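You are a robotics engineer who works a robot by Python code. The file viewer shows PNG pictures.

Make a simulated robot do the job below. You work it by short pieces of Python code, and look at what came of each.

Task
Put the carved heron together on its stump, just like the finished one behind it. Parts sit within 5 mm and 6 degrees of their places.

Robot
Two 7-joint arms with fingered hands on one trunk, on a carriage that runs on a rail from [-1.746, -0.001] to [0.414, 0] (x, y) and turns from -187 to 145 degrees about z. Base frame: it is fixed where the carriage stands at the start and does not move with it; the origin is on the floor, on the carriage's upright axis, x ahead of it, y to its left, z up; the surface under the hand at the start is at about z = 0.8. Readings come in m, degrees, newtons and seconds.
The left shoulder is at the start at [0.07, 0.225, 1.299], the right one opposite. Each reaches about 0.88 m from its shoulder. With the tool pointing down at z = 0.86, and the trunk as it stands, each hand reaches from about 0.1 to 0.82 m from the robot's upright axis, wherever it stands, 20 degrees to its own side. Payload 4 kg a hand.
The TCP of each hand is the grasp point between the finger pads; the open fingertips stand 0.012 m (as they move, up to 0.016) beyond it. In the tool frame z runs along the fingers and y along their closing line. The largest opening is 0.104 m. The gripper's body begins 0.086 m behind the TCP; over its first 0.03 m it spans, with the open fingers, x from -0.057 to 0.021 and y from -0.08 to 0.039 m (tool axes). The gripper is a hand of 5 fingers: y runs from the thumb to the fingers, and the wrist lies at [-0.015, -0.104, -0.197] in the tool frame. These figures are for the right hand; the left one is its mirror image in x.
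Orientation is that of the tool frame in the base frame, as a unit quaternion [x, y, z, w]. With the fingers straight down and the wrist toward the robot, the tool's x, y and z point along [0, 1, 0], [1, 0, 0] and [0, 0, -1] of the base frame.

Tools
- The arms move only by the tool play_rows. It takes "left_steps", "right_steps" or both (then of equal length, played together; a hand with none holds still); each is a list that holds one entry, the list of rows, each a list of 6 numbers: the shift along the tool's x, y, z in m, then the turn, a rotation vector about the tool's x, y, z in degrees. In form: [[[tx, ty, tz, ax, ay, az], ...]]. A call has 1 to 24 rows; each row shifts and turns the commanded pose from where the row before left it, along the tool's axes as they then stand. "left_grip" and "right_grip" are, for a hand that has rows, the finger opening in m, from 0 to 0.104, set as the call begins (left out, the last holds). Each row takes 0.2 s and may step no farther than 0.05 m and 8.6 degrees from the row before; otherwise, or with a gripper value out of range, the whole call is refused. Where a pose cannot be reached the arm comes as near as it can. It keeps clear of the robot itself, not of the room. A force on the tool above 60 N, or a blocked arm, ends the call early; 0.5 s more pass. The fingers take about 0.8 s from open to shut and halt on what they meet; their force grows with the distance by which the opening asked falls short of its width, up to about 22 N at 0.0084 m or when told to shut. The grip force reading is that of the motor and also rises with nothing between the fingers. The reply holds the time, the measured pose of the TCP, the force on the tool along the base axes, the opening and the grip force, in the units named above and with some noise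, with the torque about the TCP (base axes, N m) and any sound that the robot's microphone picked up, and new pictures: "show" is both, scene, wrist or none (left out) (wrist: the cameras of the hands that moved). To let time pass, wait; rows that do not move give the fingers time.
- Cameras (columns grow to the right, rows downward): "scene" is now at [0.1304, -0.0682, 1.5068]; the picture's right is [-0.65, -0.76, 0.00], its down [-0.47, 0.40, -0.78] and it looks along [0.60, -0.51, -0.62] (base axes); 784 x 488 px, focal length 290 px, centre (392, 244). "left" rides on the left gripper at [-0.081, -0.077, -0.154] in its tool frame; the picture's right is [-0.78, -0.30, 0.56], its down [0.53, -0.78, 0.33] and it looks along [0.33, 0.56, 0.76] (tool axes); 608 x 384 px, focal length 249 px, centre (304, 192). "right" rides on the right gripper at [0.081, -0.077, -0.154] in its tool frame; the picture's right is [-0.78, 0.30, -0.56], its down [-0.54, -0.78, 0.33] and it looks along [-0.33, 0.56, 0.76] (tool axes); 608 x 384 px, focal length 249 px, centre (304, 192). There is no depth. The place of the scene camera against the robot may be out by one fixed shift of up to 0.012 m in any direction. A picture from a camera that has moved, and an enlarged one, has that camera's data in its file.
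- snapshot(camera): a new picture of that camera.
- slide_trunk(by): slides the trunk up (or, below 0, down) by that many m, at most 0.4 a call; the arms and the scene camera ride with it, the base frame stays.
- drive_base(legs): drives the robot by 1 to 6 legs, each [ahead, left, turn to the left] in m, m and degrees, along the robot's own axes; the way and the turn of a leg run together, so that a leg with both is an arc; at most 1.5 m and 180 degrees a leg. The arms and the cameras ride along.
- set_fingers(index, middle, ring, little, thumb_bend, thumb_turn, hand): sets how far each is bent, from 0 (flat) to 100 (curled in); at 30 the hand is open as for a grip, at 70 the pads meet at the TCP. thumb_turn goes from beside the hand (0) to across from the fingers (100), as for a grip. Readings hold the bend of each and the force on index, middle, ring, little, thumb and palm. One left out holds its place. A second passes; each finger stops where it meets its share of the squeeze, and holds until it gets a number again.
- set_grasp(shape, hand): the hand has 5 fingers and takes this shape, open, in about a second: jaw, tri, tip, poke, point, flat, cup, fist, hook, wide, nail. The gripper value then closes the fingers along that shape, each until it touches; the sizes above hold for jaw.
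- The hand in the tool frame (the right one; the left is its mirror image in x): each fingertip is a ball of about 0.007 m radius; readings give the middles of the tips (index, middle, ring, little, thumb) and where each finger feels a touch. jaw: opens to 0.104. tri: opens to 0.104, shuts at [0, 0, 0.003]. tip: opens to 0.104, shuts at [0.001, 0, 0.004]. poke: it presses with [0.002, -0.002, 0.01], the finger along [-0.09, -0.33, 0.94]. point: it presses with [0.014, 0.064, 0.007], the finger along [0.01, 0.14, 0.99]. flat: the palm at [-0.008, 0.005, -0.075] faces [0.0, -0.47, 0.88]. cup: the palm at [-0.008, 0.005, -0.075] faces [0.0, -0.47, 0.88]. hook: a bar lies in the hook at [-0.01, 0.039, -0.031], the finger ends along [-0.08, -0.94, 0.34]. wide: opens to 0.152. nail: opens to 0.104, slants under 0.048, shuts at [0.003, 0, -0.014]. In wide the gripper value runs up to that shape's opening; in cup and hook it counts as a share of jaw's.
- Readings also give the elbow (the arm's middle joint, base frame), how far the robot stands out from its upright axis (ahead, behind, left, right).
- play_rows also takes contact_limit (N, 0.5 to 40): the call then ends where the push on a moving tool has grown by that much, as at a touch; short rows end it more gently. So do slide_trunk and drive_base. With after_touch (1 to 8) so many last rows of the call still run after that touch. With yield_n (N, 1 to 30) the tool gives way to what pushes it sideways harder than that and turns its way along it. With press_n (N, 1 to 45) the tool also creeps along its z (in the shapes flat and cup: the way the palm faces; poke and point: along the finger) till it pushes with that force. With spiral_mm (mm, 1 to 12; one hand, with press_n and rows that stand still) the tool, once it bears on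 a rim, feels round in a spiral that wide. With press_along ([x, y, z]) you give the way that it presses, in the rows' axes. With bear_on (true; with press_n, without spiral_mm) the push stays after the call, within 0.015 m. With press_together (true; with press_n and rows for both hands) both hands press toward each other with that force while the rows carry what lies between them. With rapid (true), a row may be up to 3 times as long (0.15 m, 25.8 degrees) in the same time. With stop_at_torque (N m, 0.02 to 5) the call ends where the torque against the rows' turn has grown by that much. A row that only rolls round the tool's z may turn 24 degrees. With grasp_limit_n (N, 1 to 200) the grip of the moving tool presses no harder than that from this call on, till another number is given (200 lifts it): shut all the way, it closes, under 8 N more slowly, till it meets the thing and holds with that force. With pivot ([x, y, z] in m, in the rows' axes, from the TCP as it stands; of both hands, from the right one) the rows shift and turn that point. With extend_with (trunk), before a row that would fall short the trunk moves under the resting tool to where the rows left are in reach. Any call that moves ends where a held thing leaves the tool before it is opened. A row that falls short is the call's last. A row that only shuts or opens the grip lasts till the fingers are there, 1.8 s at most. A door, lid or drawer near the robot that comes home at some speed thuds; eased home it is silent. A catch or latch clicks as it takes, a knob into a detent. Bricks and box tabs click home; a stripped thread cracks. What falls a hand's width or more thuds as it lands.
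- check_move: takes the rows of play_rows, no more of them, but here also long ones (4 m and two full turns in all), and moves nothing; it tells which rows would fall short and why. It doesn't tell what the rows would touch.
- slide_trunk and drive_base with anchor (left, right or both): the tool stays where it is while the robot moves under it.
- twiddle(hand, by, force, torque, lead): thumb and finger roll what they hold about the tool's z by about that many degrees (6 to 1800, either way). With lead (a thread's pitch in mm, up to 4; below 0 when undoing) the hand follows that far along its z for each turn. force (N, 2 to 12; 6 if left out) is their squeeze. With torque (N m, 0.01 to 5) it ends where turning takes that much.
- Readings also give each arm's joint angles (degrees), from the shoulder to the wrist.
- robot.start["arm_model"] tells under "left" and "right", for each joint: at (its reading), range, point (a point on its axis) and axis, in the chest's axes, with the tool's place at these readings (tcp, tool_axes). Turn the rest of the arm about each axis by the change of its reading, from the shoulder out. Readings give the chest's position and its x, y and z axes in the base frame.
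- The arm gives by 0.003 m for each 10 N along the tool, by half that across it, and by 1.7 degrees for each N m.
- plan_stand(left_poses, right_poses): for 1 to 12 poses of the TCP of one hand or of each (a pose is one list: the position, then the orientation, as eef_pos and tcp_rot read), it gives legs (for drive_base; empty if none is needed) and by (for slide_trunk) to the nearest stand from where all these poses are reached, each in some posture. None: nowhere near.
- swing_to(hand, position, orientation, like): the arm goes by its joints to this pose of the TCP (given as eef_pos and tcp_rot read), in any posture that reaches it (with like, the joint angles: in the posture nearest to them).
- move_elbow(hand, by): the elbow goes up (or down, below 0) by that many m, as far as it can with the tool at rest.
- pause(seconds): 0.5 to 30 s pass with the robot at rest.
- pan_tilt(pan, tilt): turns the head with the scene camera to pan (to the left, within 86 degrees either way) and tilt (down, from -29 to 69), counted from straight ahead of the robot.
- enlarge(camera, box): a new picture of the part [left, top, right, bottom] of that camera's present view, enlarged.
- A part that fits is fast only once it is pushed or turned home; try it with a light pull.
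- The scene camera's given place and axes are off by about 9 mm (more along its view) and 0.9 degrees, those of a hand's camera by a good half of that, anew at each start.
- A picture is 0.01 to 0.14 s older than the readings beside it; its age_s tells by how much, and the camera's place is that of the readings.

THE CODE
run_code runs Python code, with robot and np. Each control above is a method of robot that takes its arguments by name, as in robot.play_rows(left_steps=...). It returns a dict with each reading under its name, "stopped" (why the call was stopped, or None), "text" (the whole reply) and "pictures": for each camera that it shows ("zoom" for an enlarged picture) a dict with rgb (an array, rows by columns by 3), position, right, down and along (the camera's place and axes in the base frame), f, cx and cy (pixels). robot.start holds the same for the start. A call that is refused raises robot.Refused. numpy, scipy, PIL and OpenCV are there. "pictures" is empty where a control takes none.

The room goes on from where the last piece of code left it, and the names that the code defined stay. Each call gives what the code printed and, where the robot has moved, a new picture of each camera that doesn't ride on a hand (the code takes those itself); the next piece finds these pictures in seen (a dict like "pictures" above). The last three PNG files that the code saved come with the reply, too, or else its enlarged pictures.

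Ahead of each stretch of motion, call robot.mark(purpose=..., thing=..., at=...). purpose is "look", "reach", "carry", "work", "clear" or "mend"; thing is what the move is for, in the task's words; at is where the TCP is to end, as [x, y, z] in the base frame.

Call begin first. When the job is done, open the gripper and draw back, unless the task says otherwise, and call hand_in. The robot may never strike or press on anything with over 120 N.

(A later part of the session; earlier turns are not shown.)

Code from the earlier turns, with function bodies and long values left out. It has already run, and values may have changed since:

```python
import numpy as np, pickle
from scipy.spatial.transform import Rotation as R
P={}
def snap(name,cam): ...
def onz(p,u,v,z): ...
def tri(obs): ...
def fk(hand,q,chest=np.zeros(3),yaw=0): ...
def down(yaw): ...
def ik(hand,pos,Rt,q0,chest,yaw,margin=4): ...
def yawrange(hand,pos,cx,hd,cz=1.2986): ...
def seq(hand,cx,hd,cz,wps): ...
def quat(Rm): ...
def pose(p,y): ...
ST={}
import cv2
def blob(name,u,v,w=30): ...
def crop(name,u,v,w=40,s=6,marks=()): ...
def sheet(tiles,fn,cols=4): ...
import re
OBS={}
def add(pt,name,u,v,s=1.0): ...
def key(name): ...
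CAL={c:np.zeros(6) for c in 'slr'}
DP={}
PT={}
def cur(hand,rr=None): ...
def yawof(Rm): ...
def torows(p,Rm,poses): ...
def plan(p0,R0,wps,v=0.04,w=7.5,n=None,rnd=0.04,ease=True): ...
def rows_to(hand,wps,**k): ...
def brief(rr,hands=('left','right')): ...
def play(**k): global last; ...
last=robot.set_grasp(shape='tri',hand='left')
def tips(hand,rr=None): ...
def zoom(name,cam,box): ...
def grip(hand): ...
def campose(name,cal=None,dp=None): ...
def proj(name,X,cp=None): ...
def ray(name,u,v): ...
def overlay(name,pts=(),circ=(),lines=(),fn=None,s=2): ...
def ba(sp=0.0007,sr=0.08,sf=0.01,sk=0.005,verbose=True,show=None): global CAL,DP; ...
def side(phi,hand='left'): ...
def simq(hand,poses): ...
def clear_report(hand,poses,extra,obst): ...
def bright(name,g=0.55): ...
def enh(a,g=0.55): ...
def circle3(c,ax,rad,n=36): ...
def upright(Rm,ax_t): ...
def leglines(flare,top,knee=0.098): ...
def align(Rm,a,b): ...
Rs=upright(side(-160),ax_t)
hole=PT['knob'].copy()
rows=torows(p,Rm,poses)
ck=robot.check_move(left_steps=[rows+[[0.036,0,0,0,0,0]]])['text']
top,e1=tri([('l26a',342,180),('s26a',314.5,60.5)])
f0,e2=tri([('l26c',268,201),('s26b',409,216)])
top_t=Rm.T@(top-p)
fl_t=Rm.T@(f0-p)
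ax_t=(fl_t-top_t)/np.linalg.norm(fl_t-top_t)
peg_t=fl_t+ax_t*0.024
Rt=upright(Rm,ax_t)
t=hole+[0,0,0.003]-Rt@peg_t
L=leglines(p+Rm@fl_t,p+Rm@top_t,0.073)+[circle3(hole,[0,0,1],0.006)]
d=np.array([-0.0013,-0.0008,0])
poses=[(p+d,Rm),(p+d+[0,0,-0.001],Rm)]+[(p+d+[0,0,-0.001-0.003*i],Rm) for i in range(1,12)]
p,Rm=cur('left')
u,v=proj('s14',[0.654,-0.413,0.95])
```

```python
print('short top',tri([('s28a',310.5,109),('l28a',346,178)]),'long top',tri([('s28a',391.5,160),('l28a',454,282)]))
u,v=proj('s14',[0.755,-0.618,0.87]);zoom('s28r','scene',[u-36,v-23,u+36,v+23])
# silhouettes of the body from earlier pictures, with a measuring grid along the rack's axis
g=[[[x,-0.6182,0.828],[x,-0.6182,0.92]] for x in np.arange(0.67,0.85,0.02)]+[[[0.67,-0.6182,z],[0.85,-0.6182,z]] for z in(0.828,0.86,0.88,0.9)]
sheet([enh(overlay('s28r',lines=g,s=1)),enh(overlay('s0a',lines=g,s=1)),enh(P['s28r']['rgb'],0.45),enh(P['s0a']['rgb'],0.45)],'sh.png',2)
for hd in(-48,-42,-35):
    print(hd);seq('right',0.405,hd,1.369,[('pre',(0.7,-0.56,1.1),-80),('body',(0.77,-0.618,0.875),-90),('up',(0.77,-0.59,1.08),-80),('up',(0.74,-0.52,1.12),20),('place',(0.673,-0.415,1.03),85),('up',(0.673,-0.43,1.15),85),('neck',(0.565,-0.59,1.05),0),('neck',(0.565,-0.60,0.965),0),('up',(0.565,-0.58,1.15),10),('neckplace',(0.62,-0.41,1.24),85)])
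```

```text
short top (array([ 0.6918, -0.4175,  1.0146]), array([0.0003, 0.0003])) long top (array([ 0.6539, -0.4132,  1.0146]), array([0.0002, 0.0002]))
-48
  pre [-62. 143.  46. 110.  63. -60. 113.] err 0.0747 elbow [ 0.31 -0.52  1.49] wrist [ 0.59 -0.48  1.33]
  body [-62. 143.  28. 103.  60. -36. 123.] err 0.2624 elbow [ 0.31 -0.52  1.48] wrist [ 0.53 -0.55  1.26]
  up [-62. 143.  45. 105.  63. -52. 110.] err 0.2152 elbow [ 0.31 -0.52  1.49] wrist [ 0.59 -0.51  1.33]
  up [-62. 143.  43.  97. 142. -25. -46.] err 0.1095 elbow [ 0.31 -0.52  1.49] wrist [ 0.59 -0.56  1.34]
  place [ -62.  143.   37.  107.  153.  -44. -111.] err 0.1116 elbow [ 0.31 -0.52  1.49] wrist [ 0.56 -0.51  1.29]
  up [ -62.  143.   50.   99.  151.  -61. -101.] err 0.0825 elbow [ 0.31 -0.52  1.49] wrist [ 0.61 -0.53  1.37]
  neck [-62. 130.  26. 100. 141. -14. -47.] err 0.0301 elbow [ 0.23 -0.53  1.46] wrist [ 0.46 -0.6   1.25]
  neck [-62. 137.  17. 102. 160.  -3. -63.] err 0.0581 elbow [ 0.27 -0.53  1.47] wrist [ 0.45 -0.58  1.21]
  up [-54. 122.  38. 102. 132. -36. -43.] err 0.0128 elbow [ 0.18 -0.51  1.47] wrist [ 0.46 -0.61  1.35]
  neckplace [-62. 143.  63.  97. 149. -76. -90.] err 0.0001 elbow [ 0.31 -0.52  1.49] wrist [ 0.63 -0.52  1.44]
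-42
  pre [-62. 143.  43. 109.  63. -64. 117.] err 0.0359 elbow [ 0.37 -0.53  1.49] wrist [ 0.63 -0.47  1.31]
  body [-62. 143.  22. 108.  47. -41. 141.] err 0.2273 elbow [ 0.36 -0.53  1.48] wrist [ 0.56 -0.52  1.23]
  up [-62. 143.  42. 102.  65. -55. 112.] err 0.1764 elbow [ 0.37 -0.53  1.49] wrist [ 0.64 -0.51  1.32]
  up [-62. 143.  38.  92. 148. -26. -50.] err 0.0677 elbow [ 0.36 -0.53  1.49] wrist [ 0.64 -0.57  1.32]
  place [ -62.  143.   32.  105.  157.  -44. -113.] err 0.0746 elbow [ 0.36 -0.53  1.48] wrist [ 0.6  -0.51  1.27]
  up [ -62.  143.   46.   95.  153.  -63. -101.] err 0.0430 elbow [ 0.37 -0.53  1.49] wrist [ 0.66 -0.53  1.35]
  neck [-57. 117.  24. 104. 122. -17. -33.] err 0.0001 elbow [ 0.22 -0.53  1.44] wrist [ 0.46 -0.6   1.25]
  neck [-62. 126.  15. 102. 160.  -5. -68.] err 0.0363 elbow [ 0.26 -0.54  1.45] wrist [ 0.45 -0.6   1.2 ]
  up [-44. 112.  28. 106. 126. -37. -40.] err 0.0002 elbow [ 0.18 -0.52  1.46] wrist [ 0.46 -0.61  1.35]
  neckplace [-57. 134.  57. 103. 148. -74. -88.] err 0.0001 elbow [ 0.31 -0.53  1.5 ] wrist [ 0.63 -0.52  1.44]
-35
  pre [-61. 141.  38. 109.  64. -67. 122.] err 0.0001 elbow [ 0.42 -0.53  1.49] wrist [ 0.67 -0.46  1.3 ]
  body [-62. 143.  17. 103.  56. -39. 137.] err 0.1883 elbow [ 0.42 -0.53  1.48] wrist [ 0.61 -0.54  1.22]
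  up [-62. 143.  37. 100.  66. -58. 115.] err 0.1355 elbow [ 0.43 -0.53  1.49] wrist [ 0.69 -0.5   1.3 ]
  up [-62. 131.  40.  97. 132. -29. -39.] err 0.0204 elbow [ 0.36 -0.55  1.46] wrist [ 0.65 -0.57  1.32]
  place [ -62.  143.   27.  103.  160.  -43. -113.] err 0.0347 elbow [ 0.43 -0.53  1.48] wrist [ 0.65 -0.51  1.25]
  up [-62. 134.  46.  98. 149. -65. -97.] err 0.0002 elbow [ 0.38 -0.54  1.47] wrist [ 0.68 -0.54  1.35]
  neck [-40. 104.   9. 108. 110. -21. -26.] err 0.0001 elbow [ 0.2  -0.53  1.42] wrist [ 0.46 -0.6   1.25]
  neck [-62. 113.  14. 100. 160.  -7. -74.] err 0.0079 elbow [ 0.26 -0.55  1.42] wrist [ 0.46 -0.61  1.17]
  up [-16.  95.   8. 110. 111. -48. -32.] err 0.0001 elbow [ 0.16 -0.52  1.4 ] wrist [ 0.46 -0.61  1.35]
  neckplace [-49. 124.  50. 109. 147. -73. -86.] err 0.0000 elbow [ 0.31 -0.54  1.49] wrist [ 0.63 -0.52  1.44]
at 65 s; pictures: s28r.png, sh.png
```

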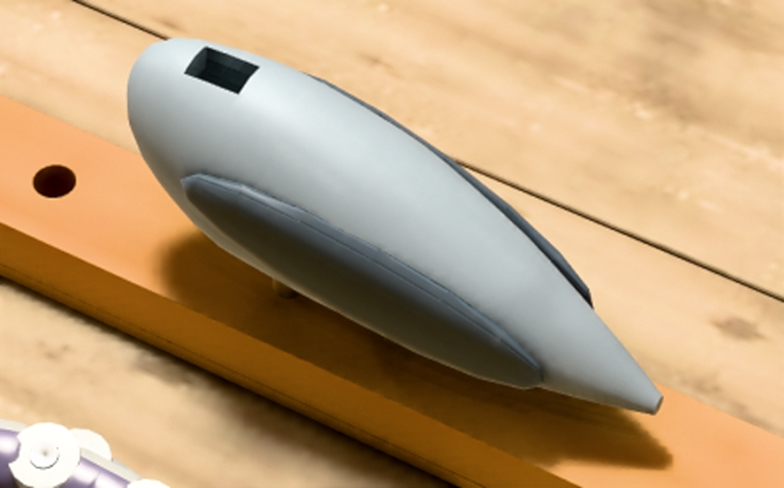

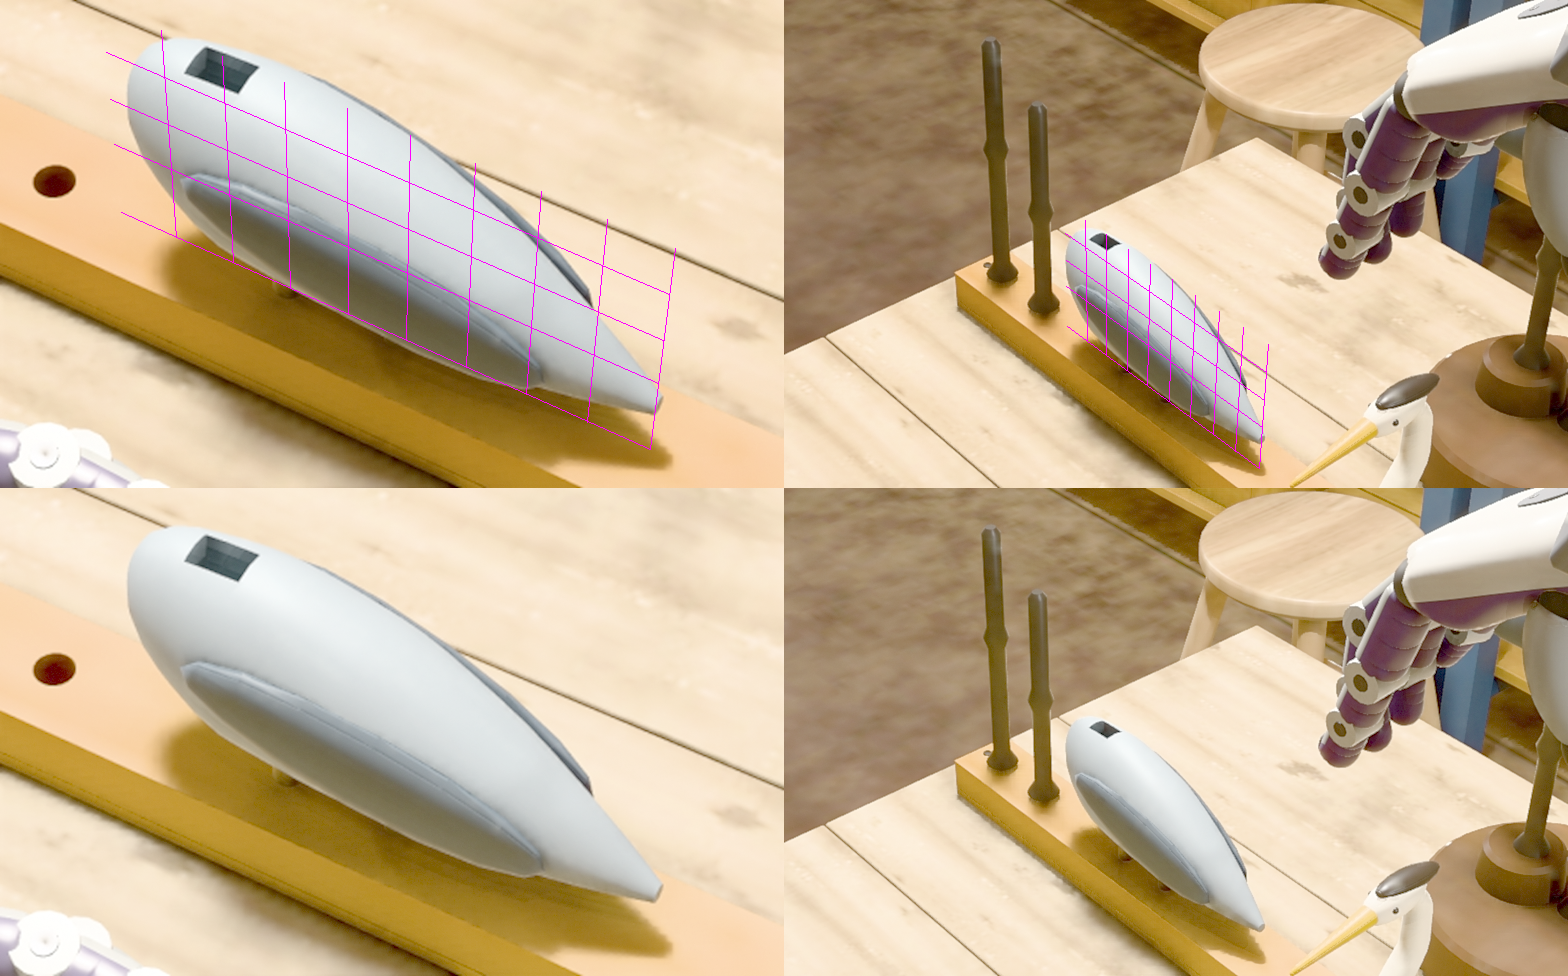

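```python
def seq(hand,cx,hd,cz,wps,q0):
    ch=np.array([cx,0,cz]);name,p,y=wps[0];p=np.array(p)
    q,e=ik(hand,p,down(y),q0,ch,hd)
    for name,pp,yy in wps:
        pp=np.array(pp);n=int(max(np.linalg.norm(pp-p)/0.08,abs(yy-y)/20,1))+1;em=0
        for i in range(1,n+1):
            q,e=ik(hand,p+(pp-p)*i/n,down(y+(yy-y)*i/n),q,ch,hd);em=max(em,e)
        p,y=pp,yy
        pts=fk(hand,q,ch,hd)[2]
        print(' ',name,np.round(q),'err %.4f'%em,'elbow',np.round(pts[3],2),'wrist',np.round(pts[5],2))
for hd in(-45,-38):
    print(hd);seq('right',0.405,hd,1.369,[('body',(0.77,-0.618,0.875),-90),('up',(0.77,-0.59,1.08),-80),('up',(0.74,-0.52,1.12),20),('place',(0.673,-0.415,1.03),85),('up',(0.673,-0.43,1.15),85),('neck',(0.565,-0.59,1.05),0),('neck',(0.565,-0.60,0.965),0),('up',(0.565,-0.58,1.15),10),('neckplace',(0.62,-0.41,1.24),85)],[46,24,-62,83,13,-90,89])
p,Rm=cur('left')
Ro=side(-137);o=np.array([0.775,-0.385,0.93])
back=p-Rm[:,2]*0.035
p1=[(p,Rm)]*2+[(p+(back-p)*k,Rm) for k in(0.15,0.5,1.0)]
p2=plan(back,Rm,[(o,Ro)],v=0.03)
rowsL=torows(p,Rm,p1+p2[1:]);print(len(rowsL),robot.check_move(left_steps=[rowsL])['text'][:200])
```

```text
-45
  body [ 51.   9. -62.  44.  11. -70.  88.] err 0.0000 elbow [ 0.46 -0.42  1.16] wrist [ 0.75 -0.51  1.07]
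  up [ 65.  23. -66.  80.  28. -93.  81.] err 0.0000 elbow [ 0.42 -0.5   1.24] wrist [ 0.74 -0.49  1.28]
  up [ 69.  40. -67.  87.  89. -64. -25.] err 0.0000 elbow [ 0.33 -0.54  1.28] wrist [ 0.65 -0.57  1.32]
  place [ 63.  34. -74.  85. 105. -84. -84.] err 0.0000 elbow [ 0.36 -0.52  1.24] wrist [ 0.68 -0.52  1.23]
  up [ 77.  37. -75.  88. 116. -90. -79.] err 0.0000 elbow [ 0.36 -0.54  1.31] wrist [ 0.68 -0.54  1.35]
  neck [ 52.  69. -63. 102.  86. -48. -19.] err 0.0000 elbow [ 0.16 -0.51  1.29] wrist [ 0.46 -0.6   1.25]
  neck [ 42.  63. -62.  93.  85. -41. -27.] err 0.0000 elbow [ 0.17 -0.5   1.25] wrist [ 0.46 -0.61  1.16]
  up [ 56.  68. -51. 104.  96. -65. -27.] err 0.0000 elbow [ 0.16 -0.51  1.3 ] wrist [ 0.46 -0.61  1.35]
  neckplace [ 84.  44. -70. 100. 124. -94. -69.] err 0.0000 elbow [ 0.32 -0.55  1.35] wrist [ 0.63 -0.52  1.44]
-38
  body [ 46.  20. -57.  56.  10. -75.  90.] err 0.0000 elbow [ 0.45 -0.45  1.15] wrist [ 0.75 -0.51  1.07]
  up [ 62.  34. -63.  88.  29. -96.  84.] err 0.0000 elbow [ 0.42 -0.52  1.24] wrist [ 0.74 -0.49  1.28]
  up [ 66.  52. -65.  94.  89. -62. -23.] err 0.0000 elbow [ 0.33 -0.55  1.29] wrist [ 0.65 -0.57  1.32]
  place [ 59.  45. -70.  92. 105. -82. -82.] err 0.0000 elbow [ 0.36 -0.54  1.24] wrist [ 0.68 -0.52  1.23]
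  up [ 74.  48. -71.  95. 116. -89. -76.] err 0.0000 elbow [ 0.36 -0.55  1.31] wrist [ 0.68 -0.54  1.35]
  neck [ 45.  81. -62. 107.  91. -41. -19.] err 0.0000 elbow [ 0.16 -0.52  1.33] wrist [ 0.46 -0.6   1.25]
  neck [ 36.  74. -61.  97.  90. -33. -26.] err 0.0000 elbow [ 0.18 -0.52  1.29] wrist [ 0.46 -0.61  1.16]
  up [ 47.  82. -47. 108. 101. -59. -28.] err 0.0000 elbow [ 0.16 -0.52  1.34] wrist [ 0.46 -0.61  1.35]
  neckplace [ 79.  54. -64. 106. 124. -95. -66.] err 0.0000 elbow [ 0.32 -0.56  1.34] wrist [ 0.63 -0.52  1.44]
10 every row is in reach
left fingertips at the last pose, as now bent (base frame): [[0.777, -0.394, 0.938], [0.778, -0.394, 0.92], [0.82, -0.337, 0.903], [0.821, -0.333, 0.892], [0.764, -0.378, 0.93]]
at 65 s; pictures: scene
```

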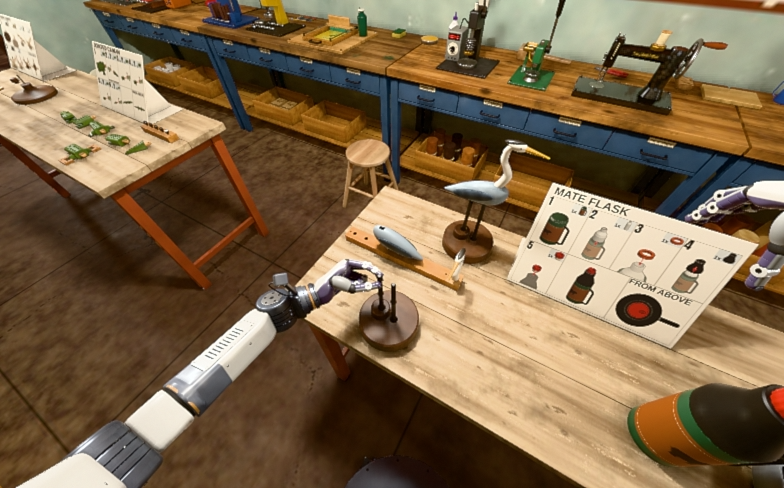

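```python
robot.mark(purpose='clear',thing='short leg of the heron',at=o.tolist())
play(left=rowsL,left_grip=0.035);brief(last,['left']);ST['29']=last
snap('l29','left')
u,v=proj('s14',[0.654,-0.413,0.95]);zoom('s29a','scene',[u-55,v-42,u+55,v+42])
u,v=proj('l29',[0.76,-0.618,0.87]);print(u,v);zoom('l29r','left',[u-65,v-50,u+65,v+50])
```

```text
t 68.1 stopped None
left [ 0.7747 -0.3852  0.9282] yaw -46.8 z-axis [-0.7295 -0.6839 -0.005 ] F [0.2, 0.6, 0.0] T [0.01, -0.01, -0.04] gap 0.0352 0.1 
   ff [0.1, 0.0, 0.0, 0.0, 0.0, 0.0] q [-2.3, 19.3, -13.8, 74.9, 140.1, -36.7, -36.6] elbow [0.7335, 0.096, 1.0491]
303.1283504444083 191.88751874219307
at 68 s; pictures: scene, l29.png, s29a.png, l29r.png
```

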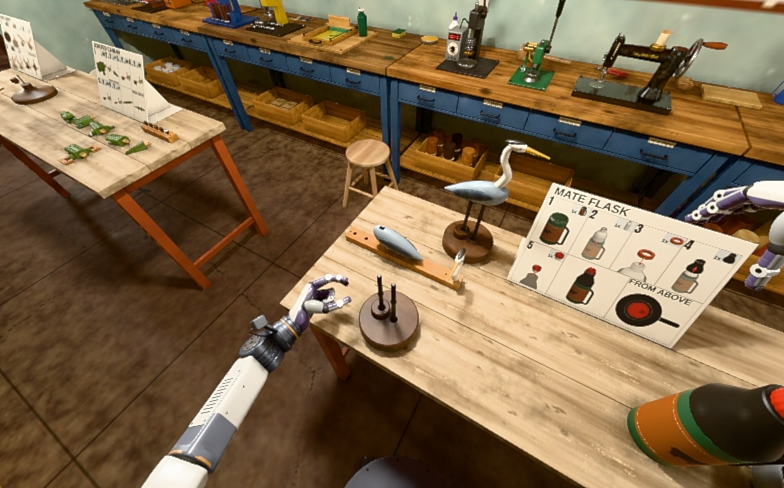

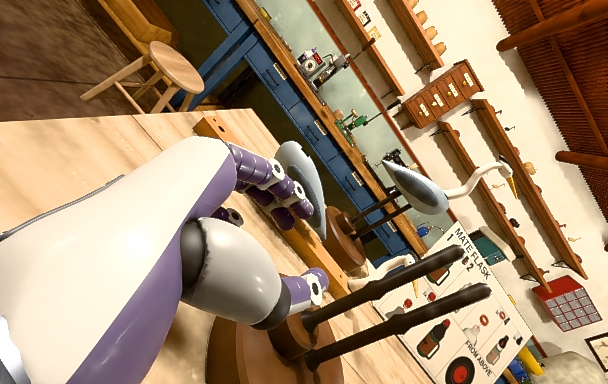

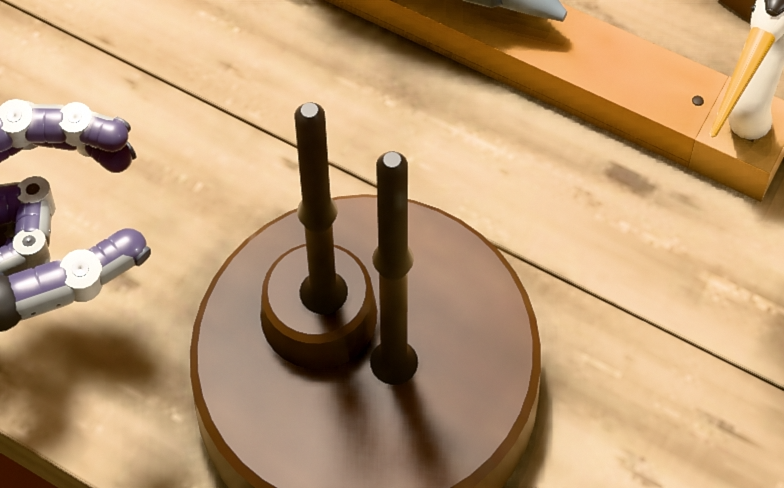

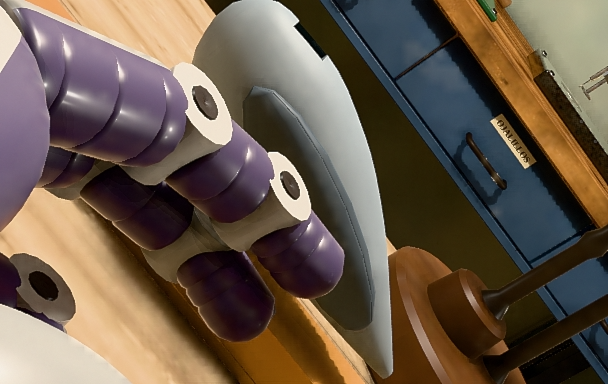

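```python
zoom('l29t','left',[420,230,520,310]);zoom('l29f','left',[370,135,540,242])
robot.mark(purpose='reach',thing='body of the heron',at=[0.772,-0.618,0.872])
last=robot.drive_base(legs=[[0,0,18]]);brief(last);print(last['robot x, y, heading'],last['chest position']);ST['30']=last
HD=last['robot x, y, heading'][2]
def campose(name,cal=None,dp=None):
    cal=cal or CAL; dp=DP if dp is None else dp
    p=P[name];c,k=key(name)
    Rc=np.stack([p['right'],p['down'],p['along']],1)
    U,_,Vt=np.linalg.svd(Rc);Rc=U@Vt
    o=np.array(p['position'])+Rc@cal[c][:3]
    if c=='s':
        n=int(k[1:]);h=np.radians(0 if n<3 else -60.6 if n<30 else HD)
        o=o+R.from_rotvec([0,0,h]).apply(cal['sh'])
    Rn=Rc@R.from_rotvec(cal[c][3:6]).as_matrix()
    if k in dp:
        o=o+dp[k][:3];Rn=R.from_rotvec(dp[k][3:]).as_matrix()@Rn
    return o,Rn,cal[c][6],cal[c][7]
snap('s30','scene');snap('l30','left');snap('r30','right')
def zat(name,cam,X,w,h=None):
    base=name[0]+re.match(r'[slr](\d+)',name).group(1)
    if base not in P: snap(base,cam)
    u,v=proj(base,X);h=h or w*0.625;return zoom(name,cam,[u-w/2,v-h/2,u+w/2,v+h/2])
zat('s30a','scene',[0.67,-0.414,0.94],120)
zat('s30r','scene',[0.755,-0.618,0.87],80)
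zat('l30t','left',[0.673,-0.415,1.01],100)
zat('l30r','left',[0.76,-0.618,0.87],130)
sheet([P['s30a']['rgb'],P['s30r']['rgb'],P['l30t']['rgb'],enh(P['l30r']['rgb'],0.7),P['l30']['rgb'],P['r30']['rgb'],P['l29t']['rgb'],P['l29f']['rgb']],'sh.png',2)
```

```text
t 69.7 stopped None
left [ 0.8737 -0.2534  0.9284] yaw -28.8 z-axis [-0.4821 -0.8761 -0.0014] F [0.8, -0.1, -0.2] T [0.0, 0.02, 0.02] gap 0.0352 0.0 
   ff [0.1, 0.0, 0.1, 0.0, 0.0, 0.0] q [-2.3, 19.4, -13.8, 74.9, 140.1, -36.7, -36.5] elbow [0.6884, 0.1906, 1.047]
right [ 0.3994 -0.6249  1.2235] yaw -42.9 z-axis [-0.0018 -0.0008 -1.    ] F [-1.1, 0.0, -0.2] T [0.01, 0.0, -0.01] gap 0.1036 0.0 
   ff [0.0, 0.0, 0.0, 0.1, 0.0, 0.0] q [-11.3, 65.5, 39.9, 121.9, 70.6, -89.4, 14.8] elbow [0.0837, -0.435, 1.2387]
[0.4047, -0.0007, -42.9] [0.406, -0.0009, 1.3694]
at 70 s; pictures: scene, l30t.png, l30r.png, sh.png
```

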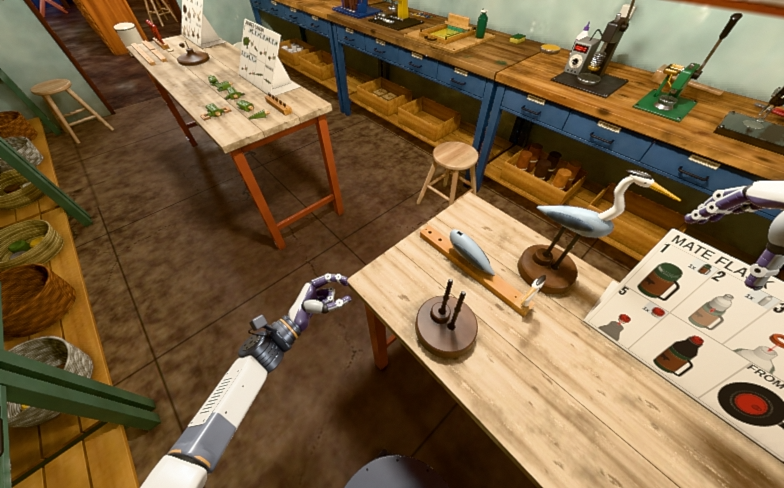

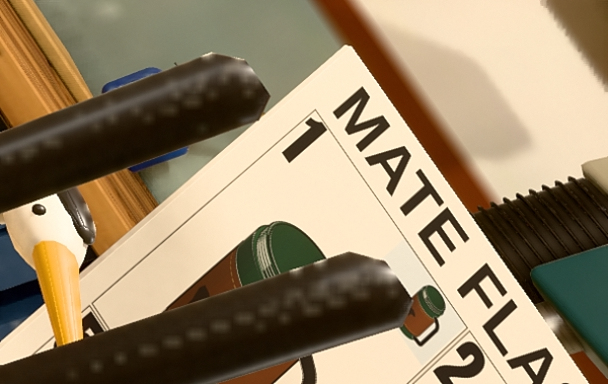

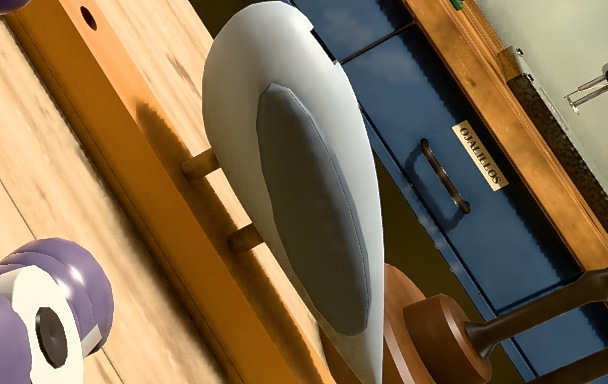

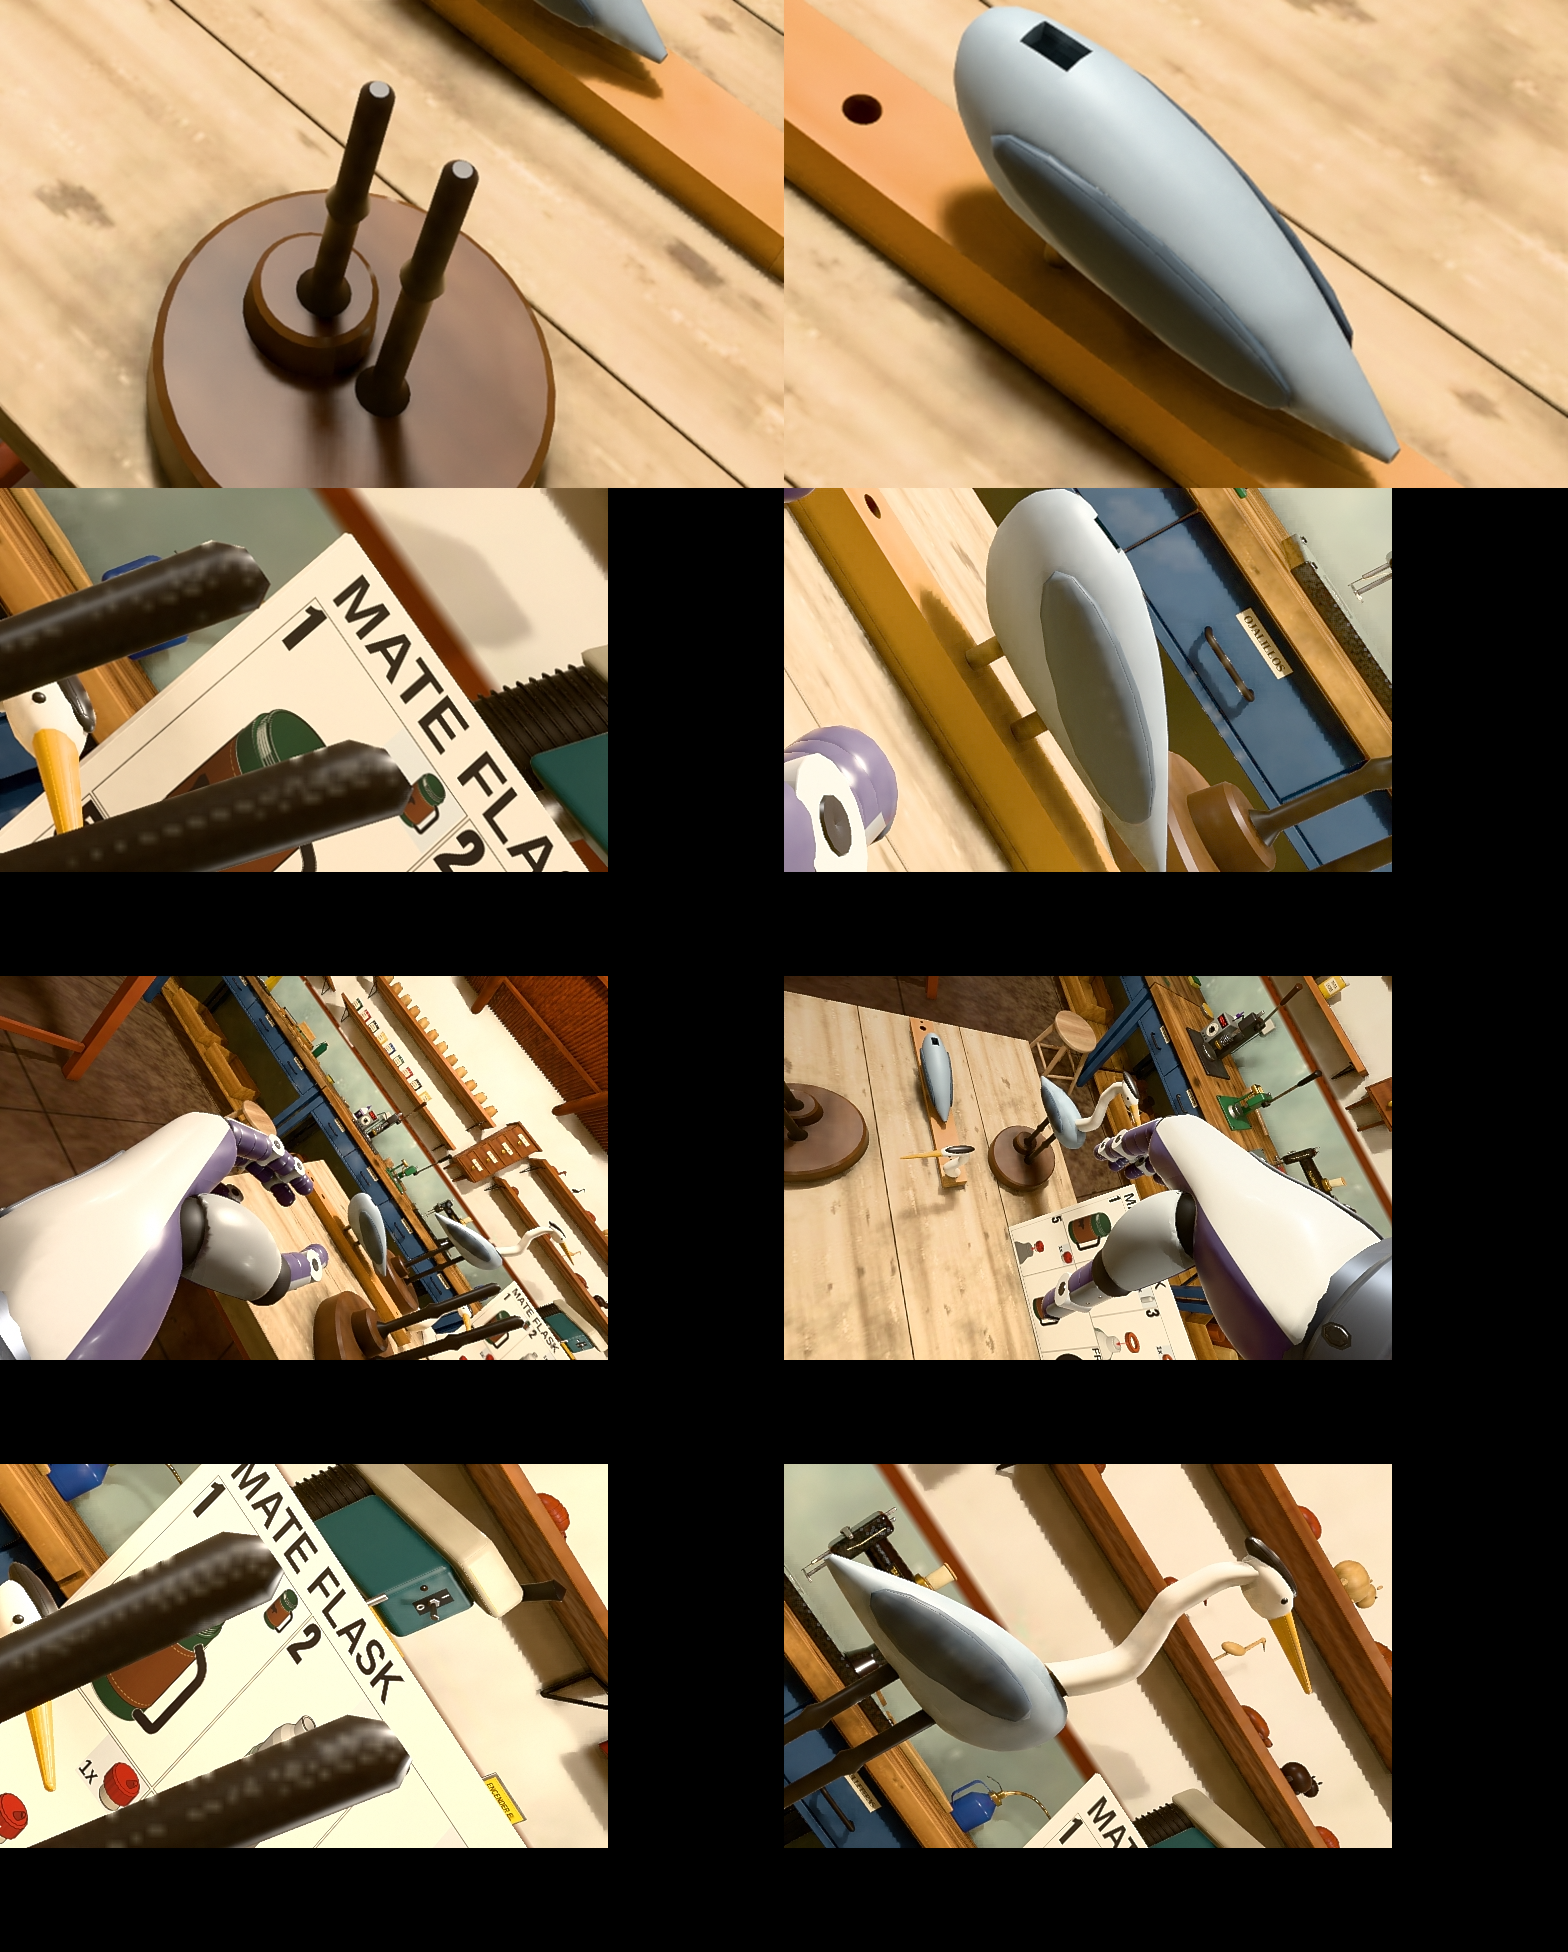

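```python
zoom('l30b','left',[300,208,440,308])
zat('r30b','right',[0.76,-0.618,0.87],170,110)
zat('r30n','right',[0.565,-0.59,0.91],110)
zat('s30n','scene',[0.565,-0.59,0.91],80)
sheet([P['s30n']['rgb'],P['r30n']['rgb'],enh(P['l30b']['rgb'],0.7),P['r30b']['rgb']],'sh.png',2)
```

```text
at 70 s; pictures: r30n.png, s30n.png, sh.png
```

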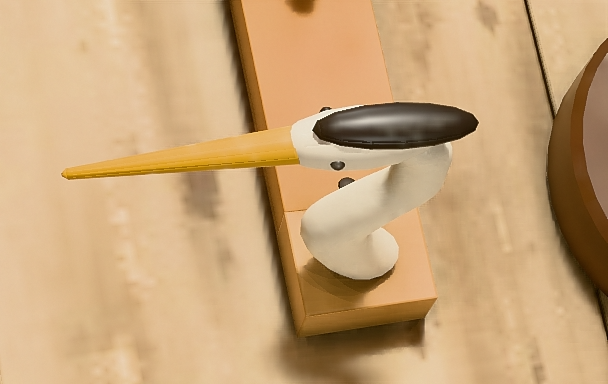

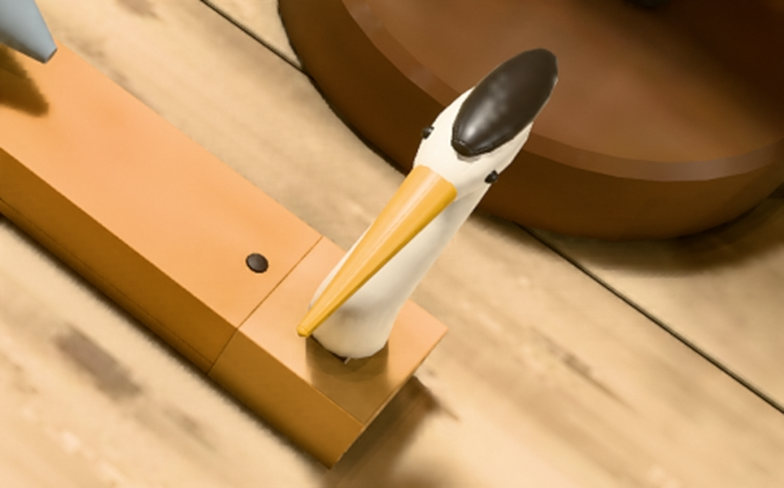

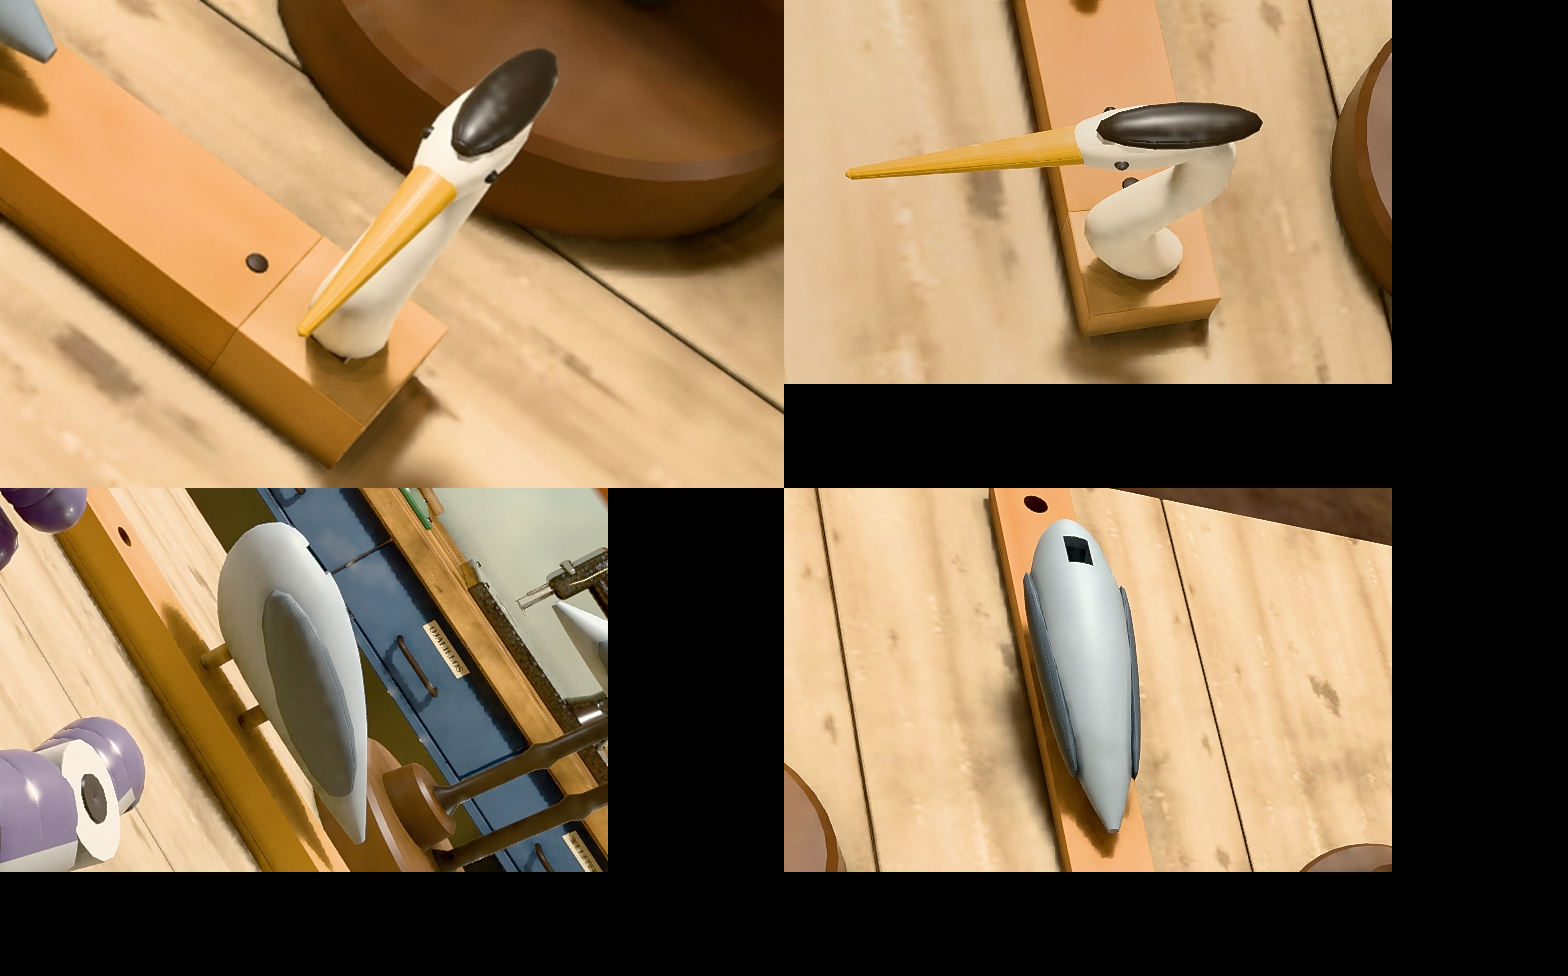

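```python
for n,cs in {'r30b':[(302,51),(309,77),(283,74),(279,48)],'s30r':[(261,21),(308,51),(285,71),(236,40)],'s28r':[(206,46),(260,67),(239,94),(184,74)]}.items():
    for k,c in zip(['hFF','hRF','hRN','hFN'],cs): add(k,n,*c,1.5)
add('tail','r30b',329,342,1.5);add('tail','s30r',612,456,2);add('tail','s28r',659,405,2);add('tail','l30b',360,354,2);add('tail','s30n',51,56,2)
add('rhole2','r30b',252,16,1);add('rhole2','s30r',78,109.5,1);add('rhole2','s28r',54.5,181.5,1);add('rhole2','l30r',88.5,17.5,1);add('rhole2','s25c',425.5,438,1)
add('rhole','s25c',343,401,1);add('rhole','s17b',341,398,1);add('dotl','s25c',313,386.5,1)
add('beak','r30n',64.5,174,1.5);add('beak','s30n',303,332,2);add('dotn','s30n',257.5,263,1.5);add('rackC','r30n',437,298,2);add('rackC','s30n',448,329,2);add('rackB','s30n',364,424,2);add('rackB','r30n',307,315,2)
del OBS['rackB']['l4n']
for n,a,b in [('s29a',(309.5,109),(391.5,160)),('s30a',(378.5,89.5),(462.5,169.5)),('l30t',(259,81),(401,281)),('l29t',(271,94),(399,279))]:
    add('tS',n,*a,1 if n[0]=='s' else 2);add('tL',n,*b,1 if n[0]=='s' else 2)
add('posttl','l30t',347,44,2);add('posttl','l29f',313,308,2);add('fbeak','l29f',525,228,1.5);add('ftail','l29f',45,92,2);add('ftail','l30b',557,114,2)
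for n,a,b in [('s30n',(427,132),(492,177)),('r30n',(325,108),(337,166)),('l4n',(253.5,157),(309.5,153)),('s2n',(395,193),(445,228))]:
    add('eyeE',n,*a,2);add('eyeW',n,*b,1.5)
add('eyeW','r4n',319,154,1.5);add('eyeW','s4n',374,248,1.5);add('eyeW','s0b',342.5,208,1.5);add('eyeE','l30t',39,209,2)
for n,a in [('r30n',(478,122)),('l4n',(276,44)),('r4n',(420,121))]: add('crest',n,*a,3)
ba(sf=0.002,sk=0.001)
def rect(name,O,e1,e2,w,h,res=0.00025):
    a=np.arange(0,w,res);b=np.arange(0,h,res)
    X=np.array(O)+a[None,:,None]*np.array(e1)+b[:,None,None]*np.array(e2)
    uv=proj(name,X).astype(np.float32)-0.5
    return cv2.remap(P[name]['rgb'],uv[...,0],uv[...,1],cv2.INTER_CUBIC)
def grid(a,step=40):
    a=a.copy()
    for i in range(0,a.shape[1],step): a[::4,i]=(0,255,0)
    for j in range(0,a.shape[0],step): a[j,::4]=(0,255,0)
    return a
A=rect('l30b',[0.86,-0.6182,0.93],[-1,0,0],[0,0,-1],0.2,0.11)
B=rect('l30b',[0.86,-0.5932,0.93],[-1,0,0],[0,0,-1],0.2,0.11)
C=rect('r30b',[0.86,-0.6732,0.872],[-1,0,0],[0,1,0],0.2,0.11)
D=rect('l4r',[0.86,-0.6732,0.872],[-1,0,0],[0,1,0],0.2,0.11)
sheet([grid(enh(A,0.7)),grid(enh(B,0.7)),grid(C),grid(D)],'sh.png',2)
```

```text
cost 171.5183666710165 381
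s [-6.6372 -4.0211 12.9121] [-0.9386 -0.9208 -0.3861] [-0.0002 -0.0001] sd [2.3 3.3 3.5] [0.0017 0.0009]
l [ 0.4329  1.2323 18.8095] [ 0.5782  0.7442 -0.1337] [ 0.0001 -0.0001] sd [0.9 0.9 1.1] [0.0018 0.001 ]
r [-3.785   0.1058  7.4129] [-0.0775  0.0661 -0.8155] [ 0.0009 -0.    ] sd [1.3 1.3 1.4] [0.0019 0.0009]
sh [0.4825 2.0418 1.0304]
l29 [ 0.7 -0.6  0.5] [-0.03  0.02  0.  ]
l30 [-1.3  0.  -0.2] [-0.02 -0.02 -0.04]
r30 [-0.4 -0.2 -0.4] [-0.05  0.11 -0.04]
knob [ 0.6918 -0.4165  0.8631] [0.7 0.6 1. ] {}
low [ 0.6539 -0.4132  0.8382] [0.7 0.6 1. ] {}
ltop [ 0.9206 -0.6184  1.0015] [1.1 0.9 1.2] {}
stop [ 0.8755 -0.6187  0.9764] [0.9 0.8 1. ] {}
tail [ 0.6696 -0.6182  0.8477] [0.8 0.9 1.1] {}
beak [ 0.5645 -0.5313  0.937 ] [0.7 0.7 1.1] {}
dotn [ 0.5927 -0.6178  0.8272] [0.7 0.8 1.1] {}
dotl [ 0.9375 -0.6186  0.8247] [1.2 1.1 1.7] {}
rackA [ 0.9448 -0.5968  0.8243] [1.1 0.9 1.4] {}
rackB [ 0.5459 -0.5975  0.825 ] [0.8 1.  1.5] {}
rackC [ 0.545  -0.6408  0.8251] [0.8 1.  1.5] {}
tabfar [ 0.9725 -0.9036  0.7997] [1.7 2.4 1.8] {'l9': 3.8}
tabnear [ 0.9714 -0.31    0.7988] [1.6 1.2 1.7] {}
postbl [ 0.4295 -0.7055  0.8063] [1.  2.1 2.7] {}
posttl [ 0.4306 -0.855   1.0648] [1.  1.4 1.2] {}
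ftail [ 0.6889 -0.7749  1.0002] [1.  1.6 1.1] {}
fbeak [ 0.4666 -0.7765  1.1735] [1.  1.3 1.1] {}
rackD [ 0.944  -0.64    0.8264] [1.5 1.1 2.9] {}
hFF [ 0.8202 -0.6243  0.9103] [0.8 0.8 1. ] {}
hRF [ 0.8024 -0.6242  0.9114] [0.8 0.8 1. ] {}
hRN [ 0.8023 -0.6125  0.9114] [0.8 0.8 1. ] {}
hFN [ 0.8203 -0.6126  0.9101] [0.8 0.8 1. ] {}
ffootS [ 0.6076 -0.7785  0.8657] [1.8 3.2 3.9] {}
ffootL [ 0.5686 -0.7777  0.8421] [1.6 3.4 4.2] {}
rhole [ 0.9213 -0.6194  0.8228] [1.6 1.4 2.6] {}
kneeT [ 0.6478 -0.5455  0.8084] [0.8 0.9 0.5] {}
topT [ 0.5772 -0.5159  0.8076] [0.8 1.1 1. ] {}
rhole2 [ 0.8724 -0.6137  0.8311] [1.  1.2 1.1] {'r30b': 51.6}
tS [ 0.6919 -0.4155  1.0141] [0.8 0.8 0.8] {}
tL [ 0.6541 -0.4122  1.0143] [0.8 0.7 0.8] {}
eyeE [ 0.5735 -0.5931  0.9493] [0.7 0.8 0.9] {}
eyeW [ 0.5561 -0.5936  0.9484] [0.7 0.8 1.1] {}
crest [ 0.5646 -0.6334  0.9522] [1.4 1.3 2.9] {}
at 70 s; pictures: sh.png
```

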